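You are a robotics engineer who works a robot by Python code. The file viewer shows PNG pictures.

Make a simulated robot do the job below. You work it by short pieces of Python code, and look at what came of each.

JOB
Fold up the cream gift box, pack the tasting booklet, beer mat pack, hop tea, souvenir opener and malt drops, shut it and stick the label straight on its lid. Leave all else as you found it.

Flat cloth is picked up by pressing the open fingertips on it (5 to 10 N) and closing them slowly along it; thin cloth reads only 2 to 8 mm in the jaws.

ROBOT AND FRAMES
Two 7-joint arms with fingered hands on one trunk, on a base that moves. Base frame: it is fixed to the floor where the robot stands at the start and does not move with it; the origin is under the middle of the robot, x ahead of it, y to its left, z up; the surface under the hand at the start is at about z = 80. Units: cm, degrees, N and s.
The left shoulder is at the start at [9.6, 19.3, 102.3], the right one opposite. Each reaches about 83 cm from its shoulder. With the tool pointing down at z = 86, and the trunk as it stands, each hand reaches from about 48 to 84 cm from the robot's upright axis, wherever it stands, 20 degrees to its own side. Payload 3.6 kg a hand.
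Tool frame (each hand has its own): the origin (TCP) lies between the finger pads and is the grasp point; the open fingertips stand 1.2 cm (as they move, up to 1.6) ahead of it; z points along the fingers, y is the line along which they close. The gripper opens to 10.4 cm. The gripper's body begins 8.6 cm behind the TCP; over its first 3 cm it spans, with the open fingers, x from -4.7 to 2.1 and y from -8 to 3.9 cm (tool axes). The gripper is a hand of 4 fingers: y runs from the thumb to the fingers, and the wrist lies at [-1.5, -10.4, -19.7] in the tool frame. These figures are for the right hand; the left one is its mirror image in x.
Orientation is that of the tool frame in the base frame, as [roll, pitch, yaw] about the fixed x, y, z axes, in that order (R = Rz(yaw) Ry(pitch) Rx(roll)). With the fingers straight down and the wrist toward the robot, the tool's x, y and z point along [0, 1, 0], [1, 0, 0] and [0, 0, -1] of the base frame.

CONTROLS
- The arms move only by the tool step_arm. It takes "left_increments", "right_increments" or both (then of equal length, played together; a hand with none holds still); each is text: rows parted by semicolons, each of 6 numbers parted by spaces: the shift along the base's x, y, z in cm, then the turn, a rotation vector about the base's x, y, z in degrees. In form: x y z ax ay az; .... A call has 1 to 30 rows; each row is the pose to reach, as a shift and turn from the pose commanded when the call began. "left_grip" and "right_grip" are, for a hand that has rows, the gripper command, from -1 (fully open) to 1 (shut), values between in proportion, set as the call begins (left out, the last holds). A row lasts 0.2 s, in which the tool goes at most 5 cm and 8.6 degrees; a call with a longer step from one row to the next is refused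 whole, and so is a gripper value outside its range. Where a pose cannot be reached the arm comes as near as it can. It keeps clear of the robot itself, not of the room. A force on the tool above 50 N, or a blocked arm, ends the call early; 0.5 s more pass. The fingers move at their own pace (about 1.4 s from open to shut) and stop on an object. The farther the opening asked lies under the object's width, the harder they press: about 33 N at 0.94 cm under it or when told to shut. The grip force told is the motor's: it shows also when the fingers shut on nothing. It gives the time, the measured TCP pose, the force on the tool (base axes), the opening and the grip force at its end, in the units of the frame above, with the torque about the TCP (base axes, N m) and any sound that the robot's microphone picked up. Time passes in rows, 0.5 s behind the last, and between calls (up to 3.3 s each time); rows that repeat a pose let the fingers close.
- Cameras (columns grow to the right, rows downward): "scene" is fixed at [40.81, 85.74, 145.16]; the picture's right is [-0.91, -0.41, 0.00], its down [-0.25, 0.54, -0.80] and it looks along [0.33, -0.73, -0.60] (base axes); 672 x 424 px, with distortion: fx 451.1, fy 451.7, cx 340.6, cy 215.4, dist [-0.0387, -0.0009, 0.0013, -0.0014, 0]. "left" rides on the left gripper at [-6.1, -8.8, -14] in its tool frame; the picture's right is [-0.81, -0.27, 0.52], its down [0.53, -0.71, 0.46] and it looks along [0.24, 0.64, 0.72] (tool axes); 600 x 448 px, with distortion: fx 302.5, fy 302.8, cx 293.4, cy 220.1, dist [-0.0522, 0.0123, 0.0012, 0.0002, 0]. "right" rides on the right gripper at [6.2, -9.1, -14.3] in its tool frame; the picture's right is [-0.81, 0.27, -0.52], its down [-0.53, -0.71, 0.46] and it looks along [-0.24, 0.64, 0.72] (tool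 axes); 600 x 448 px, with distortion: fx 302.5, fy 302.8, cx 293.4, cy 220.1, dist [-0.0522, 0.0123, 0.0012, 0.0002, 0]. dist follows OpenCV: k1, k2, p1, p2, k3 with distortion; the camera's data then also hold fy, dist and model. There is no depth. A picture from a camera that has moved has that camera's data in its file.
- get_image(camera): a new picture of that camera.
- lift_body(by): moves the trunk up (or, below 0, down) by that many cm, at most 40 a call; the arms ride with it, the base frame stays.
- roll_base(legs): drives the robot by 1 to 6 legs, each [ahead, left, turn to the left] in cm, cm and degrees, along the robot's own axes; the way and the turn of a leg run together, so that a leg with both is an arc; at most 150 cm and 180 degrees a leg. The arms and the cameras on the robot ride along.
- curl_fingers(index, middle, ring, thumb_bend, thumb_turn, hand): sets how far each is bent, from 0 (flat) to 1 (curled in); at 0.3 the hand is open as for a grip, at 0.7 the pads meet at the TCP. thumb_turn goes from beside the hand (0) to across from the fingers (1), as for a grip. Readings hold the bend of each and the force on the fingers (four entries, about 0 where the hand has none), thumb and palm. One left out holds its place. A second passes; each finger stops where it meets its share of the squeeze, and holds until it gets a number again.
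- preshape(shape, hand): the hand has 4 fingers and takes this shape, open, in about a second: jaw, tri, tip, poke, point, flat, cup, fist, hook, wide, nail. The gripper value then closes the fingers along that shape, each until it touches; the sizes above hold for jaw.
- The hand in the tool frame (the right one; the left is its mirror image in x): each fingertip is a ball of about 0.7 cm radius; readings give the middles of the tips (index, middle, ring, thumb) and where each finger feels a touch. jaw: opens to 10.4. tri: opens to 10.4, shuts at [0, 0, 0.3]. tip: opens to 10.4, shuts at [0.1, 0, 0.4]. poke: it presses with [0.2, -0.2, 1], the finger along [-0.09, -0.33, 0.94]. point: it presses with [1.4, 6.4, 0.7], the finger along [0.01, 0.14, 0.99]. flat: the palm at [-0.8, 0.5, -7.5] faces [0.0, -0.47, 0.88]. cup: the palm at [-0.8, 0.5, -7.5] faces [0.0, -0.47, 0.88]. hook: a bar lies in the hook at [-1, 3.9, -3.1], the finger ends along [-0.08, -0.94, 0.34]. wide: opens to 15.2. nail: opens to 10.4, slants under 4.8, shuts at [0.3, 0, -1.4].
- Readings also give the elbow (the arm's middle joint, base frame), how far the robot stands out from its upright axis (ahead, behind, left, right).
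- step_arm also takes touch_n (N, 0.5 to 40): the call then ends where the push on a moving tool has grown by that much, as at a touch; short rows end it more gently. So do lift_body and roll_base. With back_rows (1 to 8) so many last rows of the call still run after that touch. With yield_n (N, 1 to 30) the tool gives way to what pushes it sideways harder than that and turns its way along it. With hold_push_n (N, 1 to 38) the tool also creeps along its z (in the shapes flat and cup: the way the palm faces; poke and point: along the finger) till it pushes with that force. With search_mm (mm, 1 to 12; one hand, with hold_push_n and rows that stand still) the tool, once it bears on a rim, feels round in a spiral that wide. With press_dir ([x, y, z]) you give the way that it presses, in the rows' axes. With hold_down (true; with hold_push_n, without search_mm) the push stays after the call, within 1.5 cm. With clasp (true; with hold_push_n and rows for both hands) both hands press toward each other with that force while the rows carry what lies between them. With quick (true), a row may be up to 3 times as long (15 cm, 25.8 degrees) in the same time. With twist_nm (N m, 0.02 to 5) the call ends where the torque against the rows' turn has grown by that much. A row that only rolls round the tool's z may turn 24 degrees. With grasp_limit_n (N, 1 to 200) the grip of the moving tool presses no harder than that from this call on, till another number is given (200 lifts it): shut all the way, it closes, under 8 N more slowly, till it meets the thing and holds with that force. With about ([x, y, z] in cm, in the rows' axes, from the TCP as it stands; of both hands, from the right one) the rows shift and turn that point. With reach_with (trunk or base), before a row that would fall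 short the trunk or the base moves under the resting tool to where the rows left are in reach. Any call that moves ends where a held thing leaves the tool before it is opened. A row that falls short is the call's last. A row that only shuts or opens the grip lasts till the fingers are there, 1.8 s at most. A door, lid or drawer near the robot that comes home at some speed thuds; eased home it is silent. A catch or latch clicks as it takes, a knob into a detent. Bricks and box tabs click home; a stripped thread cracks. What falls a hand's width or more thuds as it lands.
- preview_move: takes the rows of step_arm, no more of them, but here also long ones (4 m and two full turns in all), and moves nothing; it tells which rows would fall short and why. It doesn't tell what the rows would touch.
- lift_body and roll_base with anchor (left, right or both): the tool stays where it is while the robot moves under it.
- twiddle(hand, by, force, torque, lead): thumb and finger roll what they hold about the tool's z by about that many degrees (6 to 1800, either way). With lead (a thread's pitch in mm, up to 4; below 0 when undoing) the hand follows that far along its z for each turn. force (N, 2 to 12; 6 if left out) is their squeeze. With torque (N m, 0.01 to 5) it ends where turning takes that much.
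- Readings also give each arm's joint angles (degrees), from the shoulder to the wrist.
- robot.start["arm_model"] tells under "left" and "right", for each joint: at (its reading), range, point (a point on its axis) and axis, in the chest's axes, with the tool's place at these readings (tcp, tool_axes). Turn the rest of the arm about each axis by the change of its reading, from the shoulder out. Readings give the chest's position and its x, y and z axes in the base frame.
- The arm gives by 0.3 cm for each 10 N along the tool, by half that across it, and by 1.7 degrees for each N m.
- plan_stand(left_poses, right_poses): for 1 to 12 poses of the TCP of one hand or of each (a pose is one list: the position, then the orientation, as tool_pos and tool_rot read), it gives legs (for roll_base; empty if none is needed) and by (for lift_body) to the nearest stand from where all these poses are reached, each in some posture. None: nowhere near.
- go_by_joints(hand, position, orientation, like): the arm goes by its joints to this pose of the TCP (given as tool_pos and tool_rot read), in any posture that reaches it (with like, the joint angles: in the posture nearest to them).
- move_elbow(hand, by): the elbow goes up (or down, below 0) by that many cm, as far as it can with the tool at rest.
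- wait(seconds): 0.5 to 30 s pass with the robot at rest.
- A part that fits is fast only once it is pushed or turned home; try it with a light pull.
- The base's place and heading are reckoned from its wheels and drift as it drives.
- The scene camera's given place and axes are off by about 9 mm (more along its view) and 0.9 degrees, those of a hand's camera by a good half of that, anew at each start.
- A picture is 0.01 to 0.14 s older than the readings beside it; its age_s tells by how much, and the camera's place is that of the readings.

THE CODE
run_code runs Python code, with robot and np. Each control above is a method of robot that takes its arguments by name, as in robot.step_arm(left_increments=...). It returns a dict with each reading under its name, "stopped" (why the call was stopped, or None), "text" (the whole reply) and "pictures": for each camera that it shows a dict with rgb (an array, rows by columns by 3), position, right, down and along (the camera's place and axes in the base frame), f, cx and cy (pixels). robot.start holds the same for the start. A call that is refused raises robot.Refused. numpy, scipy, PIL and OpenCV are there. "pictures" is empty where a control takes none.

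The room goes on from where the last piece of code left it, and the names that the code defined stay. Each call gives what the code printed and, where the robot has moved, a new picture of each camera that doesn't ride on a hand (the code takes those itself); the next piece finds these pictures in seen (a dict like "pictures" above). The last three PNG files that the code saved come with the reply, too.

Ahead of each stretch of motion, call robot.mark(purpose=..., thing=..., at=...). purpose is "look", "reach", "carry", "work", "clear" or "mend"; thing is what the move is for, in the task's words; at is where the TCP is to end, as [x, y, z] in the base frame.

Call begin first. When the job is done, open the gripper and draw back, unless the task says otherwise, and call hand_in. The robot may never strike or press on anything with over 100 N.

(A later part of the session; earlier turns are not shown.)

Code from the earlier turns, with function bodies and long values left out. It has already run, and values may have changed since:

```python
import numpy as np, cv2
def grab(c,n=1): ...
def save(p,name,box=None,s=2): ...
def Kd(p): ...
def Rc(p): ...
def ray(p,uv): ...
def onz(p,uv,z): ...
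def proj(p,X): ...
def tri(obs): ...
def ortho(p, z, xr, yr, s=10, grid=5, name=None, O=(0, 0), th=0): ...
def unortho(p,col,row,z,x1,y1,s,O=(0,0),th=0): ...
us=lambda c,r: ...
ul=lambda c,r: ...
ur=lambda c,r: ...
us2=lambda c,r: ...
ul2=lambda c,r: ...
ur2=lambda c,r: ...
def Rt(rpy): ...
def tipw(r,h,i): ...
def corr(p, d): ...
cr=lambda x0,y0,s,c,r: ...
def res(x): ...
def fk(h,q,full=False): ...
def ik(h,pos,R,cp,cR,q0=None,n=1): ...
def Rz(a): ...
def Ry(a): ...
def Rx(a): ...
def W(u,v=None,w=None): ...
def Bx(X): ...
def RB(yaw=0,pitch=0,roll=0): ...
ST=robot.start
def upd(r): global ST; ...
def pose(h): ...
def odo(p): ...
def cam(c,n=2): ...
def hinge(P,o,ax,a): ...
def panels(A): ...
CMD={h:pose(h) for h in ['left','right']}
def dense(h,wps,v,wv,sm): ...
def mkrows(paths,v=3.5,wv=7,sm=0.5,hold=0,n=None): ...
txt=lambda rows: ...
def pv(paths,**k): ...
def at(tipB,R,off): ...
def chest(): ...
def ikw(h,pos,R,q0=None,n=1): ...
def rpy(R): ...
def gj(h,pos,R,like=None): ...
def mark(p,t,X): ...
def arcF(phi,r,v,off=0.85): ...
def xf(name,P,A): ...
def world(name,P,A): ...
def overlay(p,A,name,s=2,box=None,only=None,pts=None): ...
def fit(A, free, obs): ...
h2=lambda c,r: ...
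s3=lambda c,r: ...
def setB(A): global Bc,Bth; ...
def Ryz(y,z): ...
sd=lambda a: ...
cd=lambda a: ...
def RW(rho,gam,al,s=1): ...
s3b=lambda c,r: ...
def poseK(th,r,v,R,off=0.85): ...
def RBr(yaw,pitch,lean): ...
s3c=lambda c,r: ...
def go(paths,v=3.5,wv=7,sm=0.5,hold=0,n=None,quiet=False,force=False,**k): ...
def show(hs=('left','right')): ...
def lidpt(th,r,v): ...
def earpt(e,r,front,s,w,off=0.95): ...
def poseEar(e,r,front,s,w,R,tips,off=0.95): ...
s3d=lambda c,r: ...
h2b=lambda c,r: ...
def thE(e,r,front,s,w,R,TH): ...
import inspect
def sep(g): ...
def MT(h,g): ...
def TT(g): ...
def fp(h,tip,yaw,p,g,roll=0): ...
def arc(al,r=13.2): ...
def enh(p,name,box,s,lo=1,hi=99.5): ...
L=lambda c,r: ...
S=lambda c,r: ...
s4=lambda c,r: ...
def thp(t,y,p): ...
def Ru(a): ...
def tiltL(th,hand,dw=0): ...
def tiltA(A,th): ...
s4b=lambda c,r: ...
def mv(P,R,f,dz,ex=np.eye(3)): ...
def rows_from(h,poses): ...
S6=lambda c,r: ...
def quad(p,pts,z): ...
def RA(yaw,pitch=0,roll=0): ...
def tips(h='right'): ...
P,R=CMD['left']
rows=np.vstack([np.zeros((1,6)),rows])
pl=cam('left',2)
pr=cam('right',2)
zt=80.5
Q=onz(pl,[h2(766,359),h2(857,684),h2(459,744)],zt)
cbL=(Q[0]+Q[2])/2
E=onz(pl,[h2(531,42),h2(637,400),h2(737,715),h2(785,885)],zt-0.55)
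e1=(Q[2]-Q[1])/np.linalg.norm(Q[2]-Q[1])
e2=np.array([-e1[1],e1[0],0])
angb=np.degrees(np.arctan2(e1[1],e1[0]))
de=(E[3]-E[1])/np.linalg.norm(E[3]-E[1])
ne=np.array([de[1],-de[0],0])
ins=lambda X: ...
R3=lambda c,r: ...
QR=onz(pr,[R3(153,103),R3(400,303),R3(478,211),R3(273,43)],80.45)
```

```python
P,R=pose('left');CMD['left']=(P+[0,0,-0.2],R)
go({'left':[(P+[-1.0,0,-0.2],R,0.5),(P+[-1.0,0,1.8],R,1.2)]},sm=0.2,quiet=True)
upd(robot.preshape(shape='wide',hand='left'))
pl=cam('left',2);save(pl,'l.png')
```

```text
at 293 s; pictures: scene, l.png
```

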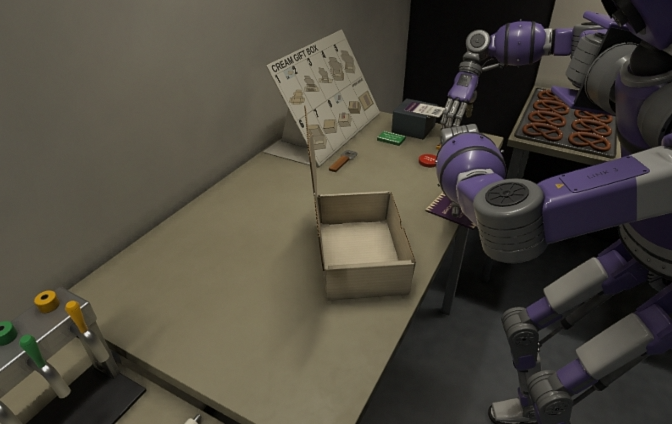

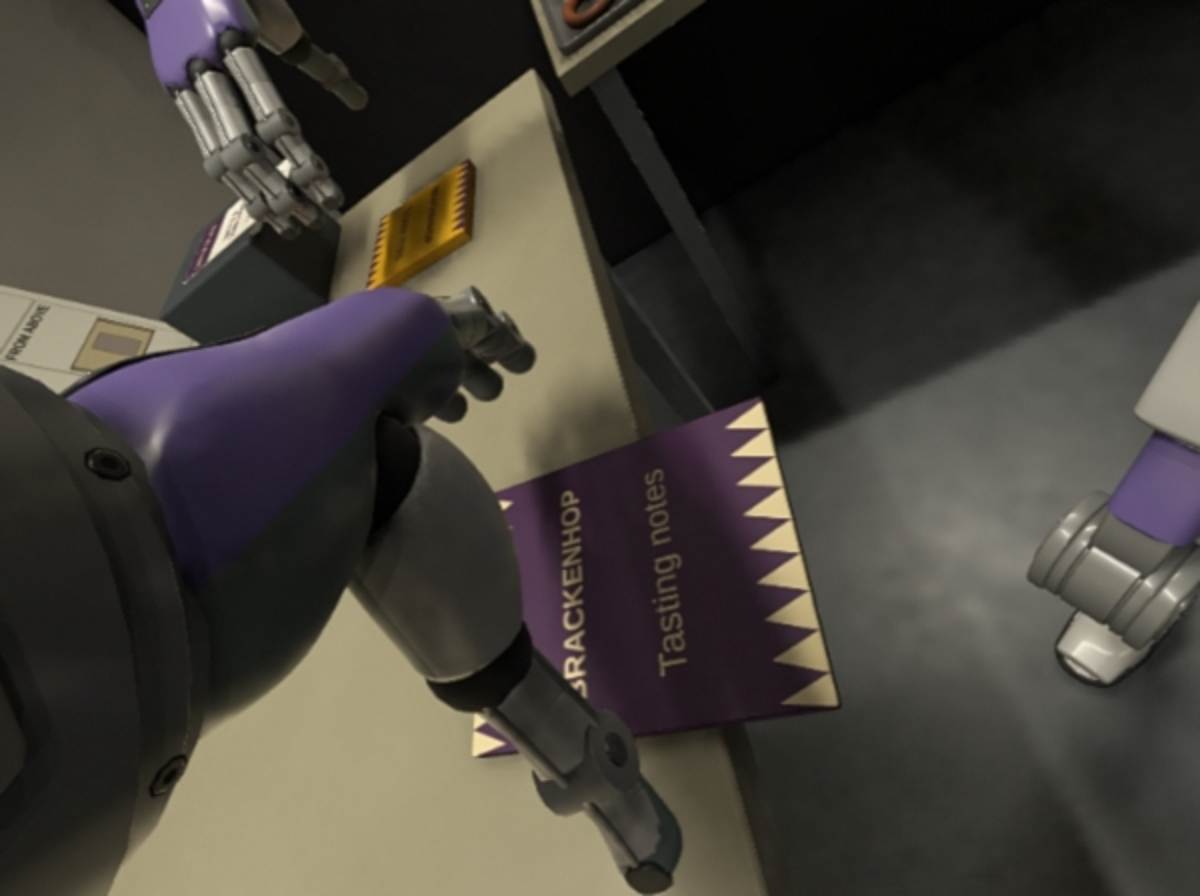

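```python
Q=onz(pl,[h2(762,396),h2(840,705),h2(473,757)],zt);cbL=(Q[0]+Q[2])/2;print(Q.round(2),cbL)
E=onz(pl,[h2(533,70),h2(637,435),h2(722,732),h2(765,885)],zt-0.55);print(E.round(2))
e1=(Q[2]-Q[1])/np.linalg.norm(Q[2]-Q[1]);e2=np.array([-e1[1],e1[0],0]);angb=np.degrees(np.arctan2(e1[1],e1[0]));print(angb)
de=(E[3]-E[1])/np.linalg.norm(E[3]-E[1]);ne=np.array([de[1],-de[0],0]);print('COM inside',ins(cbL))
off=next(o for o in np.arange(3,5.2,0.1) if ins(cbL-o*e1+2.8*e1-5.9*e2)<-0.85)
T=cbL-off*e1;T[2]=80.25;print(off,T,[round(float(ins(T+x*e1-y*e2)),2) for x,y in [(-0.6,5.9),(1.1,5.9),(2.8,5.9),(0,-5.9),(0,-7)]])
Rb=RA(angb-90,-2,0)
assert off<4.7 and ins(cbL)>0.5
mark('reach','tasting booklet',T)
go({'left':[(T+[0.3,0,2.8],Rb),(T,Rb,1.1)]},v=2.2,sm=0.3,left_grip=-0.66,hold=1);tips('left')
pl=cam('left',2);save(pl,'l.png');pr=cam('right',2);save(pr,'r.png',(150,0,450,200),3)
```

```text
[[ 43.74 -13.21  80.5 ]
 [ 46.04  -3.01  80.5 ]
 [ 58.26  -5.73  80.5 ]] [50.9975383  -9.47115856 80.5       ]
[[ 45.76 -54.86  79.95]
 [ 48.75 -15.06  79.95]
 [ 49.55  -3.63  79.95]
 [ 49.82   0.15  79.95]]
-12.55839245453121
COM inside 1.8523995860113345
4.700000000000001 [46.40998619 -8.44921649 80.25      ] [-4.26, -2.58, -0.9, -1.92, -1.76]
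Traceback (most recent call last):
  File "code129", line 9, in <module>
    assert off<4.7 and ins(cbL)>0.5
           ^^^^^^^^^^^^^^^^^^^^^^^^
AssertionError
at 293 s; pictures: none, as the robot has not moved
```

```python
mark('reach','tasting booklet',T)
go({'left':[(T+[0.2,0,2.8],Rb),(T,Rb,1.1)]},v=2.2,sm=0.3,left_grip=-0.66,hold=1);tips('left')
pl=cam('left',2);save(pl,'l.png');pr=cam('right',2);save(pr,'r.png',(150,0,450,200),3)
```

```text
t 295.0  
left B [-29.18 -12.9    0.36] F [-0.3  0.4  0.2] w 12.59 ff [0.0, 0.0, 0.2, 0.1, 0.0, 0.0] q [98, 6, -99, 102, -92, 54, 143]
   tips [[-34.1, -18.0, 0.5], [-32.7, -19.1, 0.5], [-31.4, -20.1, 0.9], [-24.7, -7.4, 1.1]]
[46.43, -8.39, 80.16] [-178.4, 0.2, -12.4] w 12.59 gf 0.1 bend [0.24, 0.24, 0.23, 0.0, 1.0] 
  [[-0.73, 7.04, -0.38], [1.07, 7.08, -0.3], [2.7, 7.02, -0.75], [0.04, -7.12, -0.5]] 
  touch None 
  z [80.35, 80.26, 80.7, 80.86]
at 295 s; pictures: scene, l.png, r.png
```

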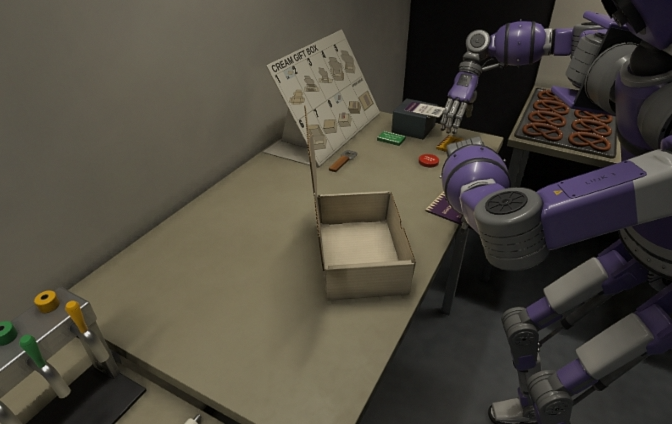

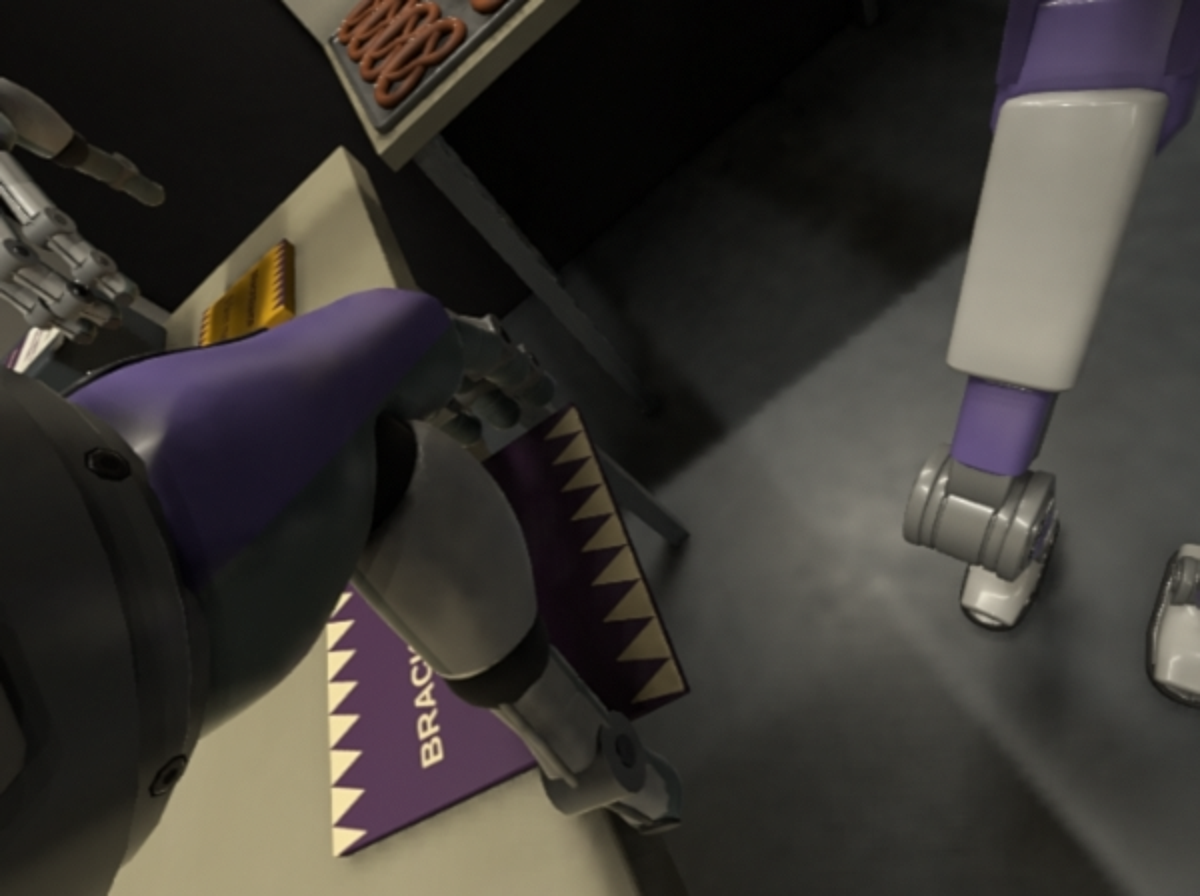

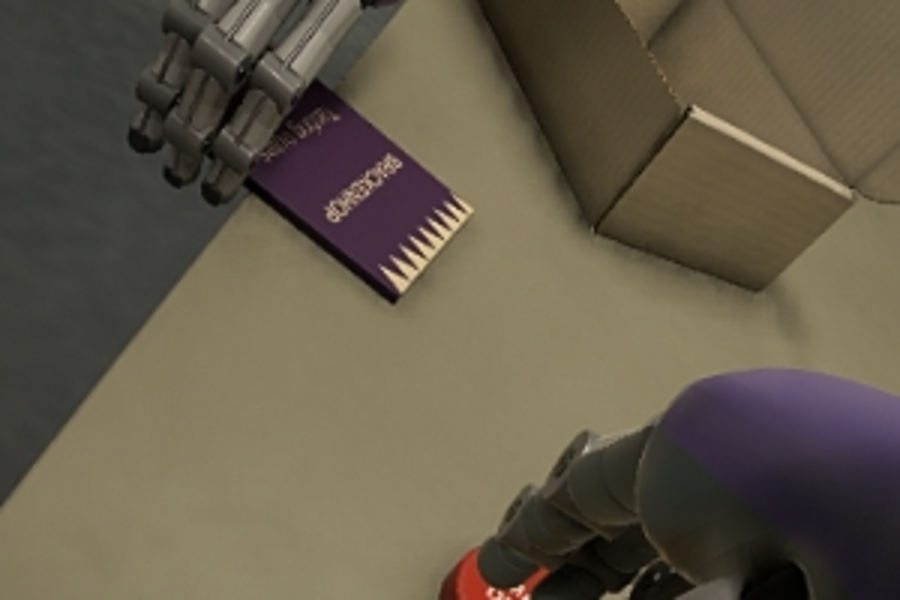

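```python
P,R=CMD['left']
go({'left':[(P+[0,0,-0.05],R)]},hold=4,left_grip=1,grasp_limit_n=30);tips('left')
pl=cam('left',2);save(pl,'l.png');pr=cam('right',2);save(pr,'r.png',(150,0,450,200),3)
```

```text
t 297.4 stopped in row 5 (left hand): the held thing left the tool; the commanded pose is now the measured one ['heard: thud', 'stopped in row 5 (left hand): the held thing left the tool; the commanded pose is now the measured one']
left B [-29.17 -13.     0.34] F [-2.4  1.2 -0.1] w 1.3 ff [0.0, 0.0, 1.8, 0.1, 0.0, 0.0] q [98, 6, -99, 102, -92, 54, 143]
   tips [[-30.2, -13.1, 0.1], [-28.7, -14.2, 0.3], [-29.6, -17.9, 0.1], [-29.6, -13.4, 0.8]]
Traceback (most recent call last):
  File "code131", line 3, in <module>
    go({'left':[(P+[0,0,-0.05],R)]},hold=4,left_grip=1,grasp_limit_n=30);tips('left')
    ~~^^^^^^^^^^^^^^^^^^^^^^^^^^^^^^^^^^^^^^^^^^^^^^^^^^^^^^^^^^^^^^^^^^
  File "code45", line 10, in go
    raise RuntimeError('stopped: '+r['stopped'])
RuntimeError: stopped: stopped in row 5 (left hand): the held thing left the tool; the commanded pose is now the measured one
at 297 s; pictures: scene
```

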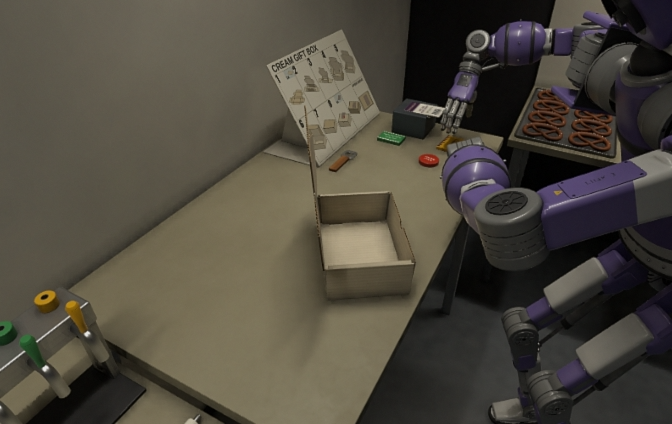

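```python
tips('left')
pl=cam('left',4);save(pl,'l.png');pr=cam('right',4);save(pr,'r.png');ps=cam('scene',4);enh(ps,'s.png',(400,150,672,424),4,1,97)
```

```text
[46.48, -8.47, 80.14] [-178.4, 0.2, -12.5] w 1.3 gf 29.9 bend [0.71, 0.72, 0.45, 0.81, 1.0] 
  [[-0.74, 0.71, 0.25], [1.14, 0.62, 0.03], [2.75, 4.09, 0.08], [-0.06, 0.59, -0.48]] 
  touch [None, None, [3.17, 3.9, -0.1], None] 
  z [79.87, 80.09, 79.94, 80.6]
at 298 s; pictures: l.png, r.png, s.png
```

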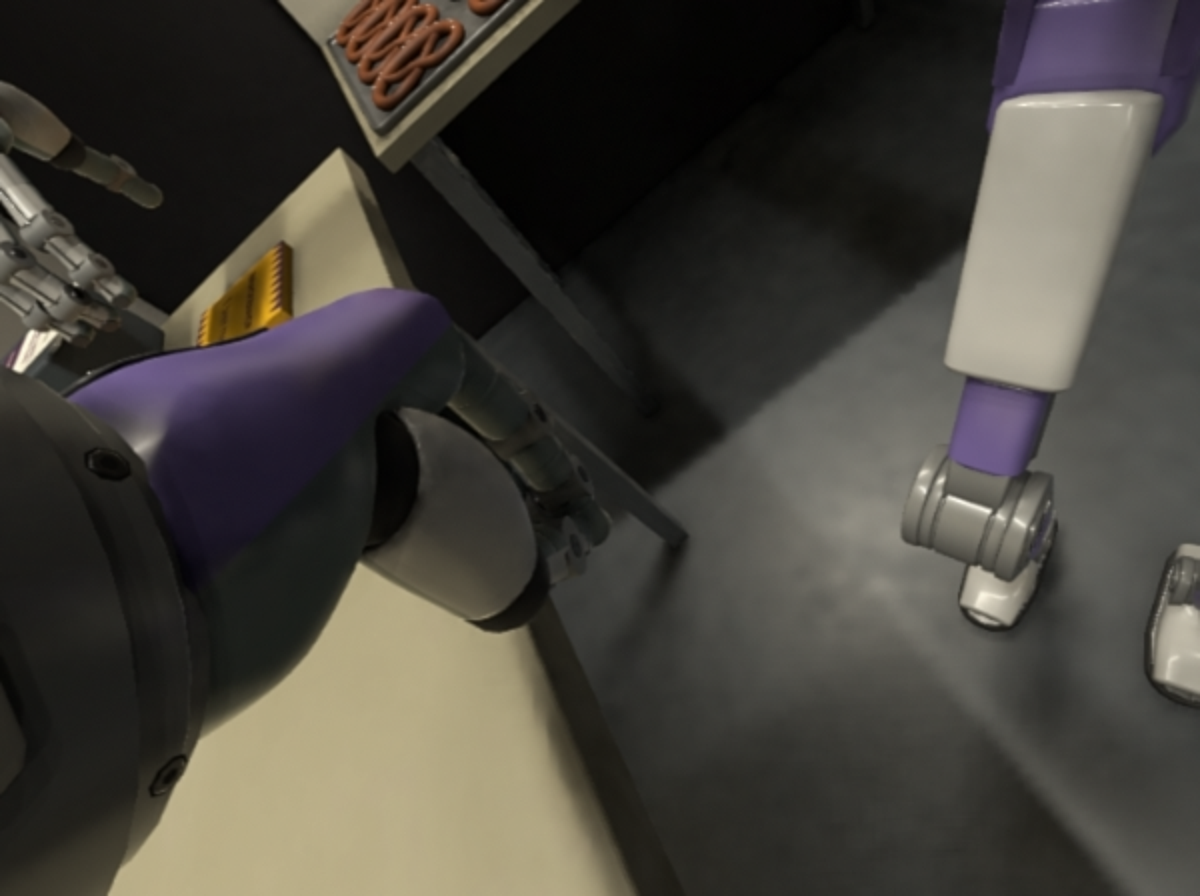

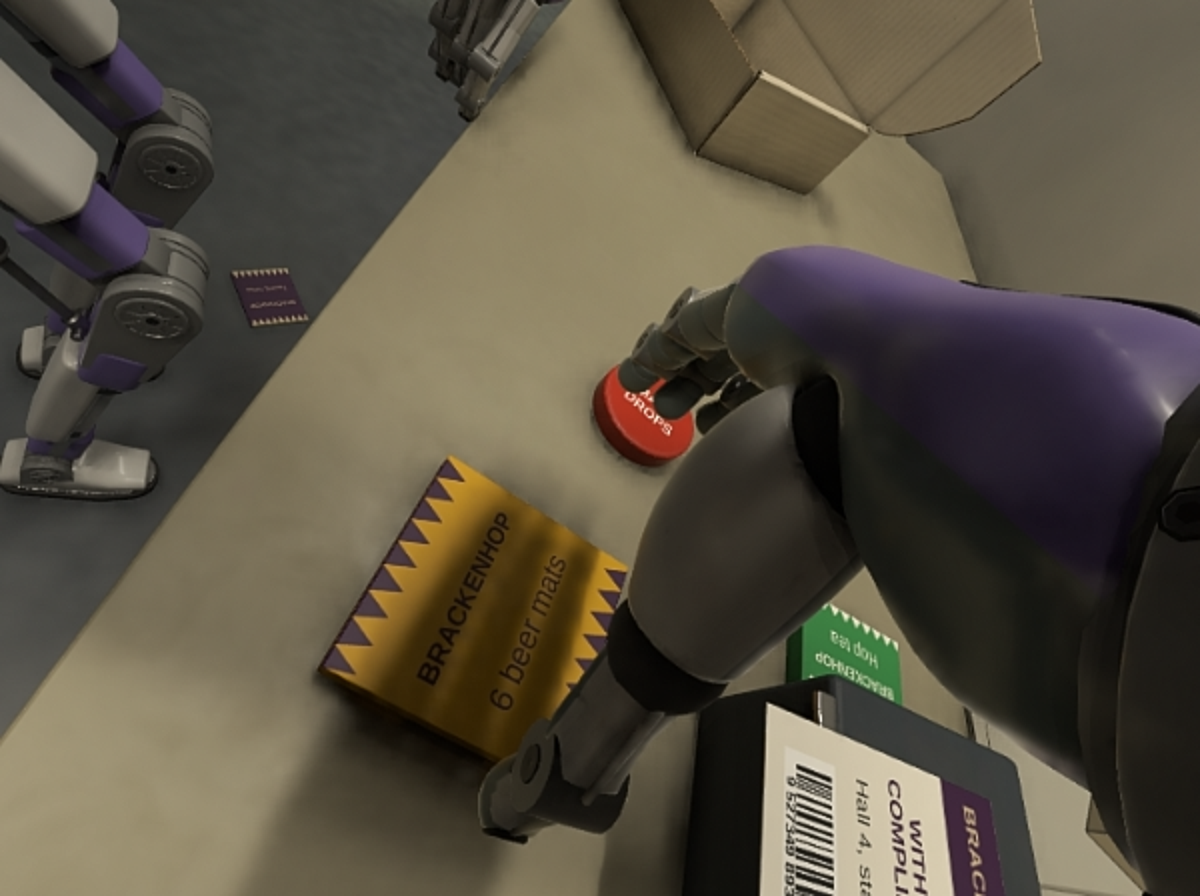

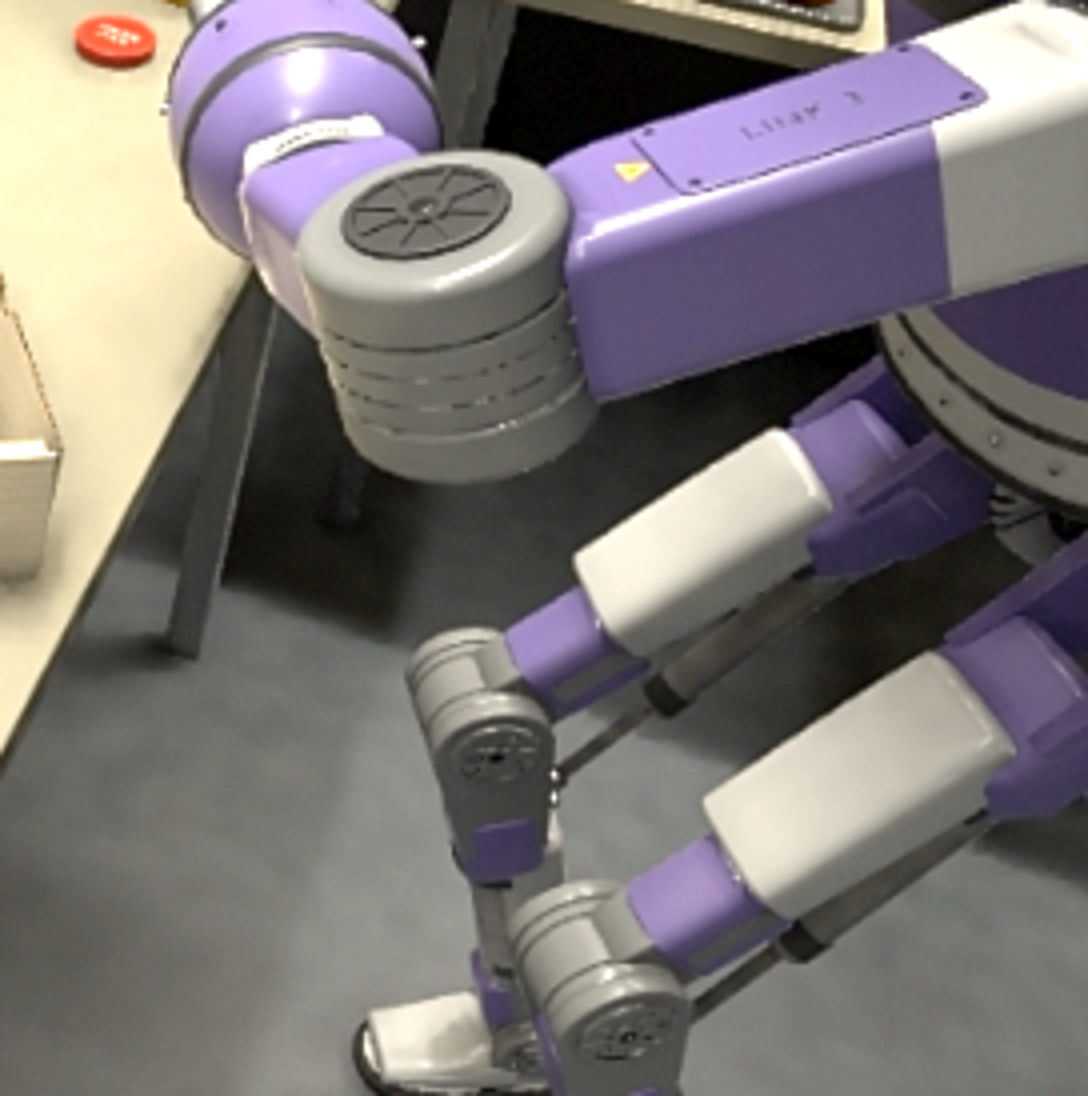

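```python
import time
for z in (0.5,): QF=quad(pr,[h2(231,272),h2(289,268),h2(309,320),h2(251,328)],z)
cf=QF.mean(0)
print('toes',onz(pr,[h2(157,472),h2(163,378)],2).round(1),onz(pl,[h2(985,628),h2(1185,703),h2(678,545),h2(648,415)],0.5).round(1))
print(ST['text'][-420:])
for h,y in [('left',25),('right',25),('left',115),('right',-65)]:
    r=robot.plan_stand(**{h+'_poses':[[cf[0],cf[1],1.0]+rpy(RA(y))]});print(h,y,r['text'] if isinstance(r,dict) else r)
```

```text
[[17.9, 31.0], [25.7, 38.4], [34.0, 28.8], [26.4, 21.3]] sides [10.69 12.7  10.65 12.88] ang [  43.8  -49.1 -135.2  131.2] c [25.99 29.91  0.5 ]
toes [[ 27.6 -10.9   2. ]
 [ 20.4   4.1   2. ]] [[ 27.5 -10.8   0.5]
 [ 18.6   7.3   0.5]
 [ 52.8 -50.1   0.5]
 [ 41.2 -76.7   0.5]]
 of: [90.0, -20.0]
trunk travel left (down, up): [-39.2, 14.4]
robot x, y, heading: [15.18, -5.79, 25.8]
stands out: [44.7, 26.0, 26.0, 66.9]
chest position: [20.12, -3.47, 116.78]
chest axes: [[0.79, 0.3779, -0.4828], [-0.4315, 0.9021, 0.0], [0.4355, 0.2083, 0.8758]]
heard: thud
stops so far: 1, the hardest at 56 N
stopped in row 5 (left hand): the held thing left the tool; the commanded pose is now the measured one
left 25 legs: None
by: None
right 25 legs: None
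by: None
left 115 legs: None
by: None
right -65 legs: None
by: None
at 298 s; pictures: scene
```

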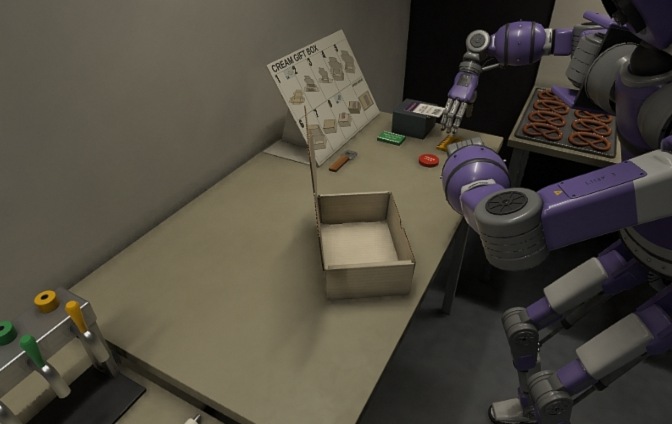

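```python
def ps_(h,p,R):
    r=robot.plan_stand(**{h+'_poses':[[float(x) for x in p]+rpy(R)]});return r
r=ps_('left',[26,30,40],RA(25));print(r)
t0=time.time()
for pitch in (0,-28,20):
    for y in (-45,25,115):
        out=[]
        for z in (30,20,12,6,1):
            r=ps_('left',[26,30,z],RA(y,pitch));out.append((z,r.get('legs'),r.get('by')))
            if r.get('by') is None: break
        print(pitch,y,out,round(time.time()-t0))
```

```text
{'stopped': None, 'text': 'legs: []\nby: -10.0', 'legs': [], 'by': -10.0, 'pictures': {}}
0 -45 [(30, [], -30.0), (20, [[0.0, 7.5, 0.0]], -30.0), (12, [[7.5, 15.0, 0.0]], -30.0), (6, None, None)] 1
0 25 [(30, [], -20.0), (20, [], -30.0), (12, [], -30.0), (6, None, None)] 2
0 115 [(30, [], -20.0), (20, [], -30.0), (12, [], -30.0), (6, None, None)] 3
-28 -45 [(30, [], -20.0), (20, [], -30.0), (12, [[7.5, 7.5, 0.0]], -30.0), (6, None, None)] 4
-28 25 [(30, [], -20.0), (20, [], -30.0), (12, [[7.5, 0.0, 0.0]], -30.0), (6, [[0.0, 15.0, 0.0], [0.0, 0.0, -15.0]], -30.0), (1, None, None)] 5
-28 115 [(30, [], -20.0), (20, [], -30.0), (12, [[7.5, 7.5, 0.0]], -30.0), (6, [[0.0, 15.0, 0.0], [0.0, 0.0, -15.0]], -30.0), (1, None, None)] 7
20 -45 [(30, [], -30.0), (20, [[0.0, 22.5, 0.0]], -30.0), (12, None, None)] 7
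20 25 [(30, [], -30.0), (20, [], -30.0), (12, None, None)] 8
20 115 [(30, [[0.0, -7.5, 0.0]], -30.0), (20, [[7.5, -7.5, 0.0]], -30.0), (12, None, None)] 9
at 298 s; pictures: scene
```

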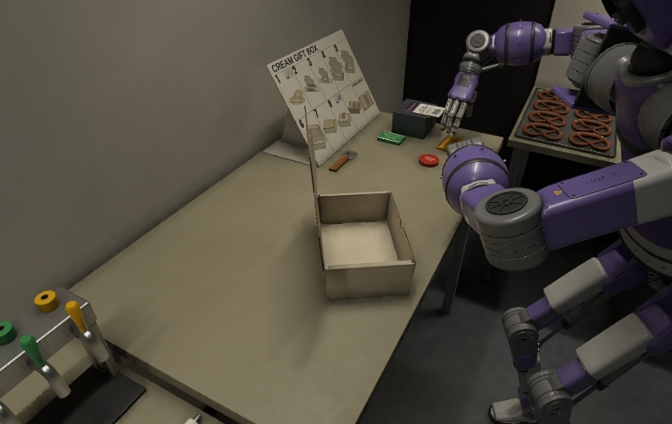

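```python
def both(c,hd,z,pitch=-35,d=6,dy=0):
    n=np.array([-sd(hd),cd(hd),0]);c=np.array([c[0],c[1],z])
    r=robot.plan_stand(left_poses=[(c+d*n).tolist()+rpy(RA(hd+90+dy,pitch))],right_poses=[(c-d*n).tolist()+rpy(RA(hd-90-dy,pitch))]);return r.get('legs'),r.get('by')
for z in (25,20,16,13,11,10,9):
    print(z,[both((40,10),25.8,z,p,d) for p,d in [(-35,6),(-45,6),(-28,8)]])
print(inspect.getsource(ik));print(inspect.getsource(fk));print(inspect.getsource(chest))
print(robot.start['text'][-700:])
```

```text
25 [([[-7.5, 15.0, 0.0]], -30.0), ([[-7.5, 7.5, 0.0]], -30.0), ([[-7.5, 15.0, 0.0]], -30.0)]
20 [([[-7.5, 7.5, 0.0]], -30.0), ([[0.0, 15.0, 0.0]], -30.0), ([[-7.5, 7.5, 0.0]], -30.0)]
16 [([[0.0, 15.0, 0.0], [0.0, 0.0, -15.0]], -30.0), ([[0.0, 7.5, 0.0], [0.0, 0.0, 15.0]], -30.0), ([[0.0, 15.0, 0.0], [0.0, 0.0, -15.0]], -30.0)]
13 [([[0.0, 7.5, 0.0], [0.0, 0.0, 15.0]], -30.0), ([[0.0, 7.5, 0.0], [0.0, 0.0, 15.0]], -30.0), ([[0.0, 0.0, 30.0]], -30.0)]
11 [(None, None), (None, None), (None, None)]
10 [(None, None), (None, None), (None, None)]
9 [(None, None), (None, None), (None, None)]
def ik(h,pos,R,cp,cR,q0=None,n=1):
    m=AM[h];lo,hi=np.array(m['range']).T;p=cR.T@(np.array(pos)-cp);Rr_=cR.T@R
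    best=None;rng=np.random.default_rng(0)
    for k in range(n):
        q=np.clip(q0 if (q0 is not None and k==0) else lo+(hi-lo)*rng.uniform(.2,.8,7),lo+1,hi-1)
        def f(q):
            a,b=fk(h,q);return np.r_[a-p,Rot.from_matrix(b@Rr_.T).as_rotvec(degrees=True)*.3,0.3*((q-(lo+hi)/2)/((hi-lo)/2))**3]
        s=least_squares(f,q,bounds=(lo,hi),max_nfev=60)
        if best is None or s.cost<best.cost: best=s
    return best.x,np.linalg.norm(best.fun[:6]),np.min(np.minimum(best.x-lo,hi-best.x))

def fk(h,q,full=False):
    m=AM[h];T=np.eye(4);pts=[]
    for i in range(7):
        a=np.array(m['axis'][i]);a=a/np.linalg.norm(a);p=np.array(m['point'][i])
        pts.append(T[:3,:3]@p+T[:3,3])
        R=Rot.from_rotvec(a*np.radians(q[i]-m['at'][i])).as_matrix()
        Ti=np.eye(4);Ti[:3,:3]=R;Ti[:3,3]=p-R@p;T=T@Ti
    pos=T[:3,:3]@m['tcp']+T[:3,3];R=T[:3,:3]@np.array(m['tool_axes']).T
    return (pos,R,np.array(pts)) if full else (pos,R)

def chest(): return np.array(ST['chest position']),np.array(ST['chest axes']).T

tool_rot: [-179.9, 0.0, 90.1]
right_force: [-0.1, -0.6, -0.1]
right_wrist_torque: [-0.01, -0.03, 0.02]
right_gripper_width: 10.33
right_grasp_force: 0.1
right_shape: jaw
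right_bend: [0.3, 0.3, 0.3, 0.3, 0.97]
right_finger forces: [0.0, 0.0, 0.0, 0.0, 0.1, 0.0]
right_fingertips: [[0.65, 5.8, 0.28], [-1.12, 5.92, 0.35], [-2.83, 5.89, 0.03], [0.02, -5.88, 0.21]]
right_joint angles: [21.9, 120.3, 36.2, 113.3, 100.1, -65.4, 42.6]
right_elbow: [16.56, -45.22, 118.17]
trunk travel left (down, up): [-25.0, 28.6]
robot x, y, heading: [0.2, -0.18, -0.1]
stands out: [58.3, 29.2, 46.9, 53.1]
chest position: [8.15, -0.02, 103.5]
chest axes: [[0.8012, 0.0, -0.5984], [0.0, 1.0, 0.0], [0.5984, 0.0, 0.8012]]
at 298 s; pictures: scene
```

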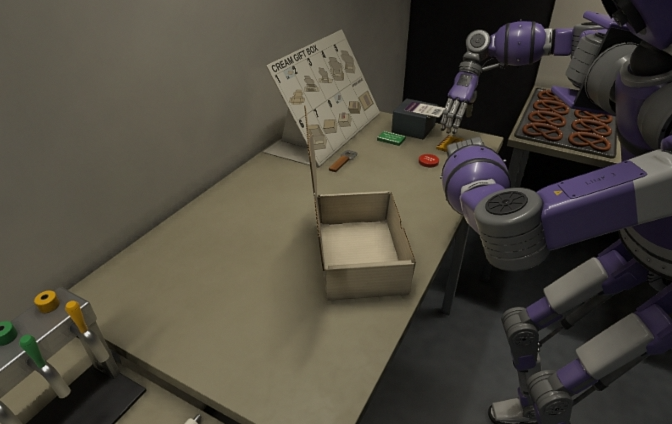

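```python
CMD['left']=pose('left');CMD['right']=pose('right')
PL,RL=CMD['left'];PR,RR=CMD['right']
mark('mend','tasting booklet',[39,6,96])
go({'left':[(PL+[-2.5,0,1.5],RL),(np.array([40,3,92.]),RA(-85)),(np.array([39,8,95.]),RA(-75))],'right':[(np.array([54,-40,96.]),RA(80)),(np.array([50,-39,100.]),RA(78))]},v=3.6,left_grip=0.3,right_grip=0.3)
dn=ST['trunk travel left (down, up)'][0];print(dn)
upd(robot.lift_body(by=round(dn+30.15,2)));show();print(ST['text'][-330:])
for z in (4,2.5,1.5,0.8):
    print(z,[both(cf,43.8,z,p,d) for p,d in [(-35,7),(-45,7),(-28,8)]])
```

```text
t 300.4  
left B [-28.73   5.02  15.25] F [-0.2  0.4 -0.1] w 5.26 ff [0.0, 0.0, 0.0, 0.0, 0.0, 0.0] q [113, 49, -85, 143, -88, 57, 172]
   tips [[-30.0, 1.9, 14.8], [-28.3, 1.5, 14.9], [-26.7, 1.2, 15.3], [-28.0, 8.5, 15.0]]
right B [-39.26 -41.98  20.26] F [ 0.   0.3 -0.4] w 5.4 ff [0.0, 0.0, 0.0, 0.0, 0.0, 0.0] q [123, 138, -82, 119, -52, 87, 112]
   tips [[-37.6, -38.9, 19.9], [-36.2, -40.0, 19.9], [-35.0, -41.0, 20.3], [-41.4, -44.7, 19.9]]
-39.2
t 302.0  
left B [-28.81   5.02   5.5 ] F [-0.5  0.3 -0.2] w 5.26 ff [0.0, 0.0, 0.0, 0.0, 0.0, 0.0] q [92, 45, -61, 144, -92, 74, 172]
   tips [[-30.1, 1.9, 5.1], [-28.4, 1.5, 5.1], [-26.7, 1.2, 5.4], [-28.1, 8.5, 5.2]]
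right B [-39.24 -41.88  11.29] F [-0.4 -0.4  0.3] w 5.4 ff [0.0, 0.0, 0.0, 0.0, 0.0, 0.0] q [81, 147, -80, 120, -22, 62, 76]
   tips [[-37.6, -38.8, 10.9], [-36.2, -39.9, 11.0], [-34.9, -40.9, 11.3], [-41.4, -44.6, 10.9]]
75.9]
right_elbow: [24.17, -44.61, 124.22]
trunk travel left (down, up): [-29.6, 24.0]
robot x, y, heading: [15.18, -5.79, 25.8]
stands out: [39.0, 28.5, 46.6, 60.2]
chest position: [21.43, -2.91, 107.77]
chest axes: [[0.7439, 0.3559, -0.5656], [-0.4315, 0.9021, 0.0], [0.5103, 0.244, 0.8247]]
stops so far: 1, the hardest at 56 N
4 [(None, None), (None, None), (None, None)]
2.5 [(None, None), (None, None), (None, None)]
1.5 [(None, None), (None, None), (None, None)]
0.8 [(None, None), (None, None), (None, None)]
at 302 s; pictures: scene
```

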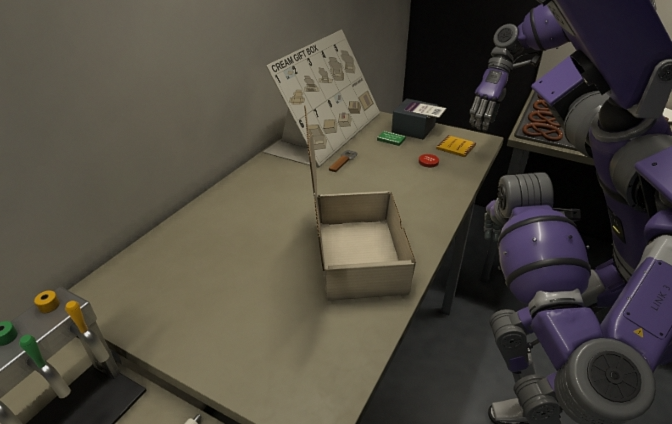

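```python
for z in (20,14,10,7,5):
    print(z,[both(cf,43.8,z,p,d) for p,d in [(-35,7),(-28,8)]])
for z in (12,6,3,1,0):
    r=ps_('left',[26,30,z],RA(115,-35));print(z,r['legs'],r['by'])
```

```text
20 [([[-7.5, 30.0, 0.0]], -20.0), ([[-7.5, 30.0, 0.0]], -20.0)]
14 [([[-7.5, 22.5, 0.0]], -20.0), ([[-7.5, 22.5, 0.0]], -20.0)]
10 [(None, None), (None, None)]
7 [(None, None), (None, None)]
5 [(None, None), (None, None)]
12 [[7.5, 7.5, 0.0]] -20.0
6 None None
3 None None
1 None None
0 None None
at 302 s; pictures: scene
```

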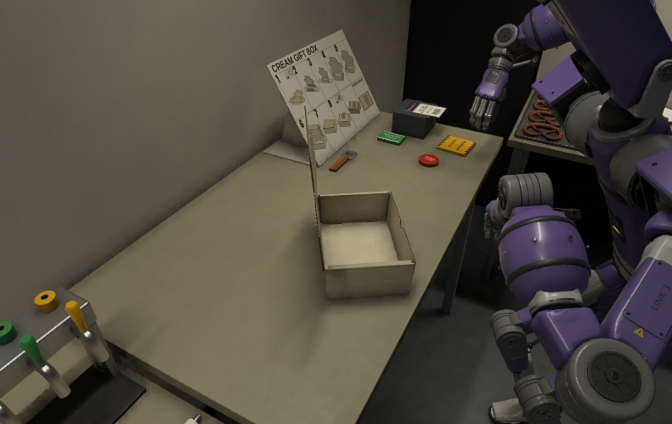

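```python
mark('mend','tasting booklet',[26,30,1])
upd(robot.roll_base(legs=[[-0.5,18.5,18]]));CMD['left']=pose('left');CMD['right']=pose('right');print(ST['text'][-330:]);print(ST['left_tool_pos'],ST['right_tool_pos'],ST['left_joint angles'],ST['right_joint angles'])
pl=cam('left');save(pl,'l.png');pr=cam('right');save(pr,'r.png')
for z in (5,3,1.5,0.8):
    print(z,[both(cf,43.8,z,p,d) for p,d in [(-35,7),(-45,7),(-28,8)]])
```

```text
5.9]
right_elbow: [24.55, -25.39, 124.25]
trunk travel left (down, up): [-29.6, 24.0]
robot x, y, heading: [4.21, 8.95, 43.3]
stands out: [39.0, 28.5, 46.7, 60.2]
chest position: [9.61, 13.82, 107.67]
chest axes: [[0.6028, 0.5626, -0.5658], [-0.6824, 0.731, -0.0002], [0.4134, 0.3862, 0.8246]]
stops so far: 1, the hardest at 56 N
[22.9, 29.27, 85.08] [47.57, -12.12, 90.93] [92.2, 44.6, -61.1, 143.8, -91.6, 73.9, 172.4] [80.9, 146.7, -79.8, 119.7, -21.8, 62.6, 75.9]
5 [(None, None), (None, None), (None, None)]
3 [(None, None), (None, None), (None, None)]
1.5 [(None, None), (None, None), (None, None)]
0.8 [(None, None), (None, None), (None, None)]
at 305 s; pictures: scene, l.png, r.png
```

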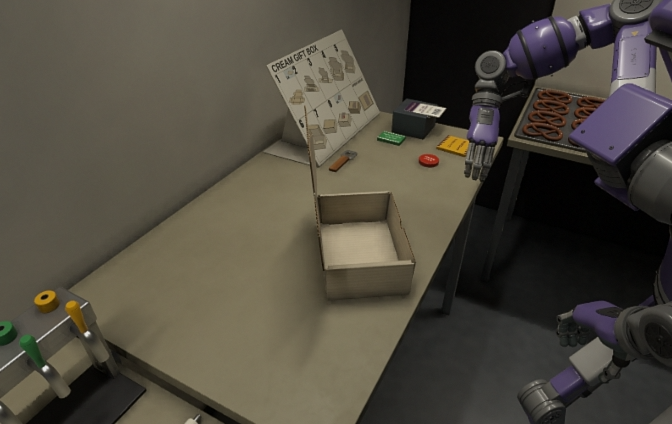

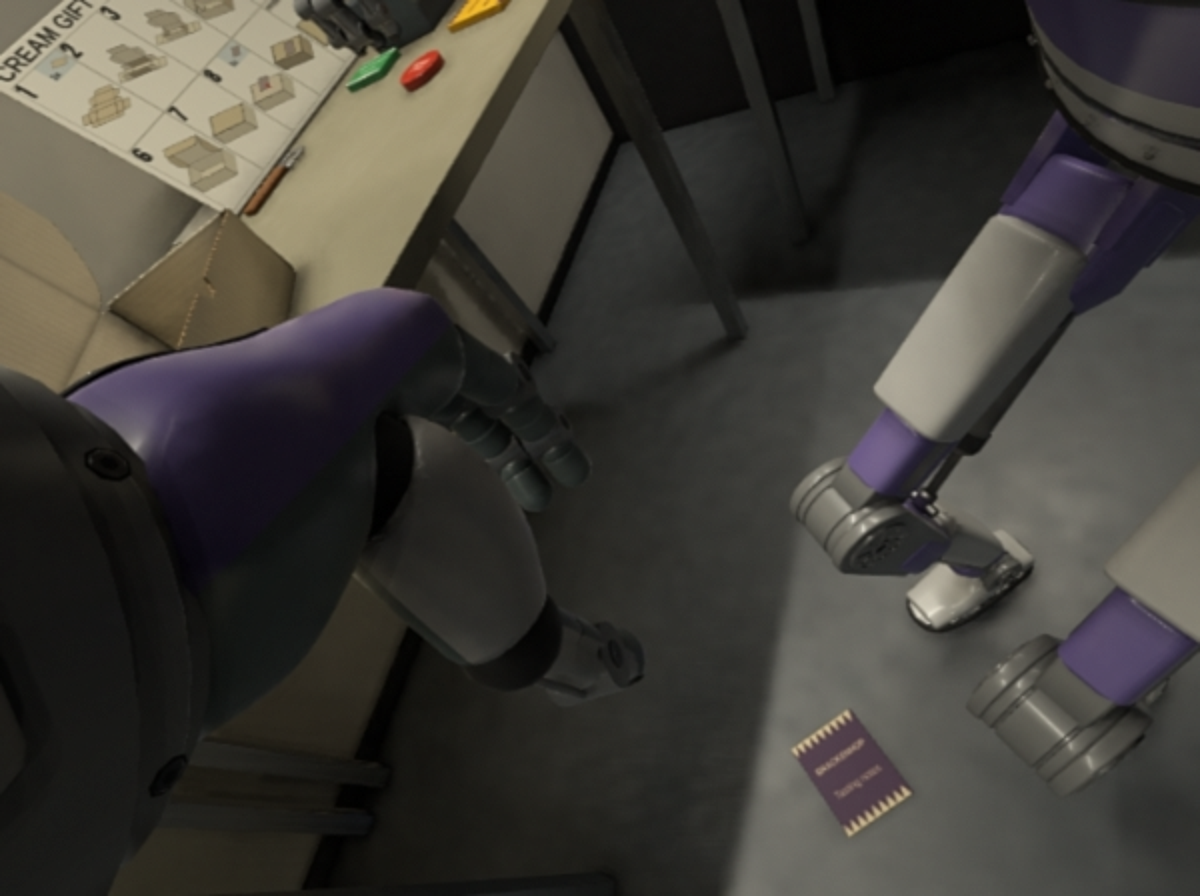

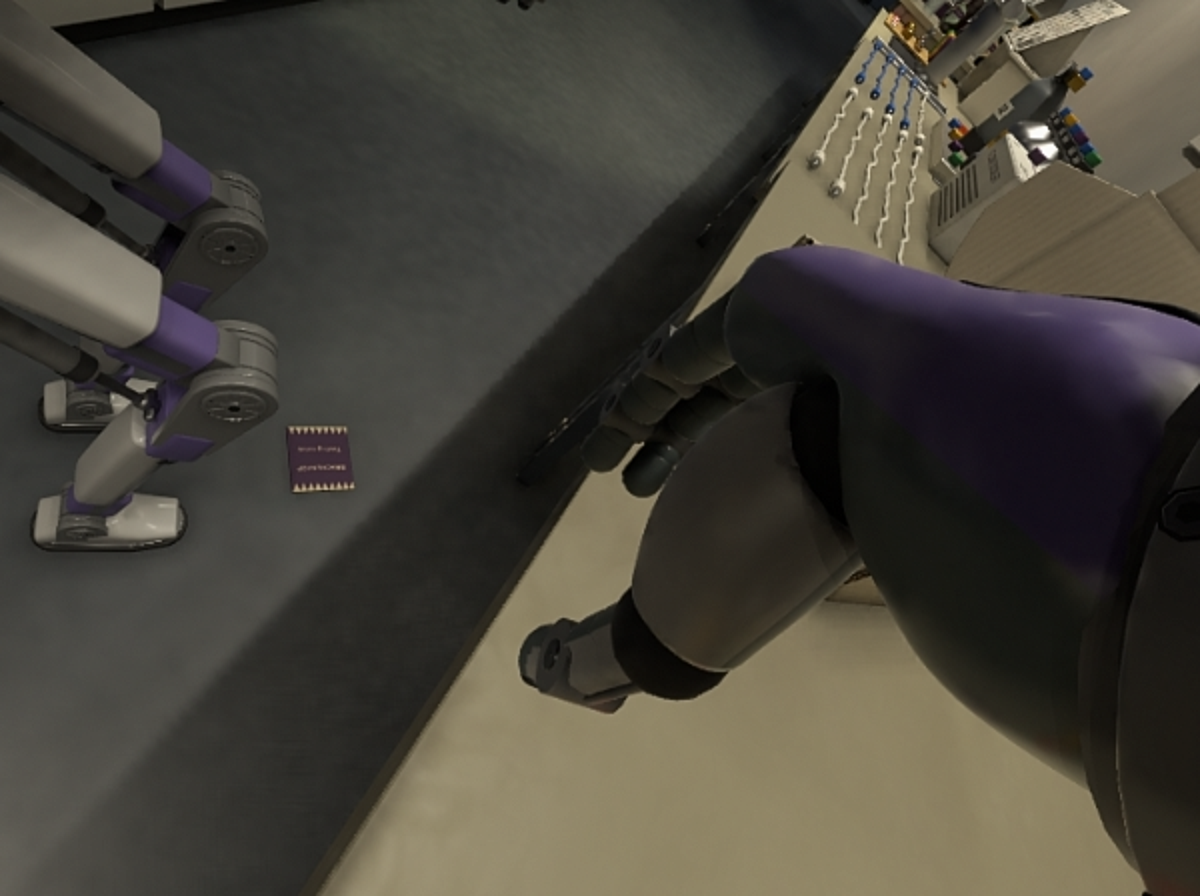

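```python
def base(): 
    x,y,h=ST['robot x, y, heading'];return np.array([x,y,0.]),h
def Rf(a,l,z): o,h=base();return o+Rz(h)@np.array([a,l,z],float)
def Xr(X): o,h=base();return (np.array(X,float)-o)@Rz(h)
def RR_(yaw,pitch=0,roll=0): return RA(base()[1]+yaw,pitch,roll)
Ql=onz(pl,[h2(849,709),h2(913,790),h2(848,837),h2(791,750)],0.55);Qr=onz(pr,[h2(286,426),h2(347,426),h2(355,489),h2(292,492)],0.55)
print(Xr(Ql).round(1),Xr(Qr).round(1),Xr(Ql.mean(0)),Xr(Qr.mean(0)))
print('knee',Xr(tri([(pr,h2(235,385)),(pl,h2(860,530))])[0]).round(1),'foot',Xr(onz(pr,[h2(186,520),h2(32,525),h2(110,551)],0.5)).round(1))
def armpts(h,q,cp=None,cR=None):
    if cp is None: cp,cR=chest()
    pos,R,pts=fk(h,q,True);return np.vstack([pts,pos])@cR.T+cp
def edge_x(y): return 48.7+0.071*(y+15.6)
def tabdist(X): # distance to the table slab
    dx=np.maximum(0,edge_x(X[...,1])-X[...,0]);dz=np.maximum(0,np.maximum(X[...,2]-80,76-X[...,2]));return np.hypot(dx,dz)
def ikr(h,pos,R,q0=None,n=1,cp=None,cR=None):
    if cp is None: cp,cR=chest()
    q,e,mg=ik(h,pos,R,cp,cR,np.array(ST[h+'_joint angles'],float) if q0 is None else np.array(q0,float),n)
    p=Xr(armpts(h,q,cp,cR));print(h,'q',q.round(0),'err',round(e,2),'mg',round(mg),'sh',p[1].round(0),'elb',p[3].round(0),'wr',p[5].round(0));return q
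for h,s in (('left',1),('right',-1)):
    for q0 in ([60,10,0,40,0,0,0],[60,10,-40,40,60,0,0],[60,10,-40,40,-60,0,60]):
        q=ikr(h,Rf(37,12*s,44),RR_(90*s,-35),q0)
        qs=np.array(ST[h+'_joint angles'])+np.linspace(0,1,9)[:,None]*(q-ST[h+'_joint angles'])
        P=np.array([armpts(h,x) for x in qs]);print('   tcp',Xr(P[:,-1]).round(0).tolist(),'\n   tab',tabdist(P[:,[3,5,7]]).min(0).round(0))
```

```text
[[25.3 -6.1  0.5]
 [25.2  6.1  0.5]
 [35.9  6.1  0.5]
 [35.6 -6.3  0.5]] [[25.1  7.   0.5]
 [35.6  7.   0.5]
 [35.4 -5.9  0.5]
 [24.9 -5.7  0.5]] [30.51081216 -0.08928751  0.55      ] [30.26475332  0.58893601  0.55      ]
knee [13.2 -9.9 41.7] foot [[  9.3  -9.3   0.5]
 [ -9.2  -8.4   0.5]
 [ -0.3 -13.2   0.5]]
left q [ 32.  14. -26.  84.  10. -77. 115.] err 0.0 mg 37 sh [  9.  19. 107.] elb [10. 25. 76.] wr [35. 15. 66.]
   tcp [[28.0, 2.0, 85.0], [27.0, -6.0, 90.0], [31.0, -10.0, 97.0], [41.0, -11.0, 100.0], [52.0, -7.0, 98.0], [61.0, -1.0, 88.0], [62.0, 6.0, 72.0], [53.0, 11.0, 55.0], [37.0, 12.0, 44.0]] 
   tab [54. 27.  9.]
left q [ 32.  14. -26.  84.  10. -77. 115.] err 0.0 mg 37 sh [  9.  19. 107.] elb [10. 25. 76.] wr [35. 15. 66.]
   tcp [[28.0, 2.0, 85.0], [27.0, -6.0, 90.0], [31.0, -10.0, 97.0], [41.0, -11.0, 100.0], [52.0, -7.0, 98.0], [61.0, -1.0, 88.0], [62.0, 6.0, 72.0], [53.0, 11.0, 55.0], [37.0, 12.0, 44.0]] 
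   tab [54. 27.  9.]
left q [ 32.  14. -26.  84.  10. -77. 115.] err 0.0 mg 37 sh [  9.  19. 107.] elb [10. 25. 76.] wr [35. 15. 66.]
   tcp [[28.0, 2.0, 85.0], [27.0, -6.0, 90.0], [31.0, -10.0, 97.0], [41.0, -11.0, 100.0], [52.0, -7.0, 98.0], [61.0, -1.0, 88.0], [62.0, 6.0, 72.0], [53.0, 11.0, 55.0], [37.0, 12.0, 44.0]] 
   tab [54. 27.  9.]
right q [ 33.  14. -27.  84.  10. -77. 115.] err 0.0 mg 37 sh [  9. -19. 107.] elb [ 10. -26.  76.] wr [ 35. -15.  66.]
   tcp [[17.0, -45.0, 91.0], [29.0, -46.0, 87.0], [40.0, -44.0, 83.0], [49.0, -40.0, 78.0], [54.0, -37.0, 73.0], [57.0, -33.0, 66.0], [55.0, -28.0, 58.0], [48.0, -22.0, 49.0], [37.0, -12.0, 44.0]] 
   tab [7. 0. 0.]
right q [ 33.  14. -27.  84.  10. -77. 115.] err 0.0 mg 37 sh [  9. -19. 107.] elb [ 10. -26.  76.] wr [ 35. -15.  66.]
   tcp [[17.0, -45.0, 91.0], [29.0, -46.0, 87.0], [40.0, -44.0, 83.0], [49.0, -40.0, 78.0], [54.0, -37.0, 73.0], [57.0, -33.0, 66.0], [55.0, -28.0, 58.0], [48.0, -22.0, 49.0], [37.0, -12.0, 44.0]] 
   tab [7. 0. 0.]
right q [ 33.  14. -27.  84.  10. -77. 115.] err 0.0 mg 37 sh [  9. -19. 107.] elb [ 10. -26.  76.] wr [ 35. -15.  66.]
   tcp [[17.0, -45.0, 91.0], [29.0, -46.0, 87.0], [40.0, -44.0, 83.0], [49.0, -40.0, 78.0], [54.0, -37.0, 73.0], [57.0, -33.0, 66.0], [55.0, -28.0, 58.0], [48.0, -22.0, 49.0], [37.0, -12.0, 44.0]] 
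   tab [7. 0. 0.]
at 305 s; pictures: none, as the robot has not moved
```

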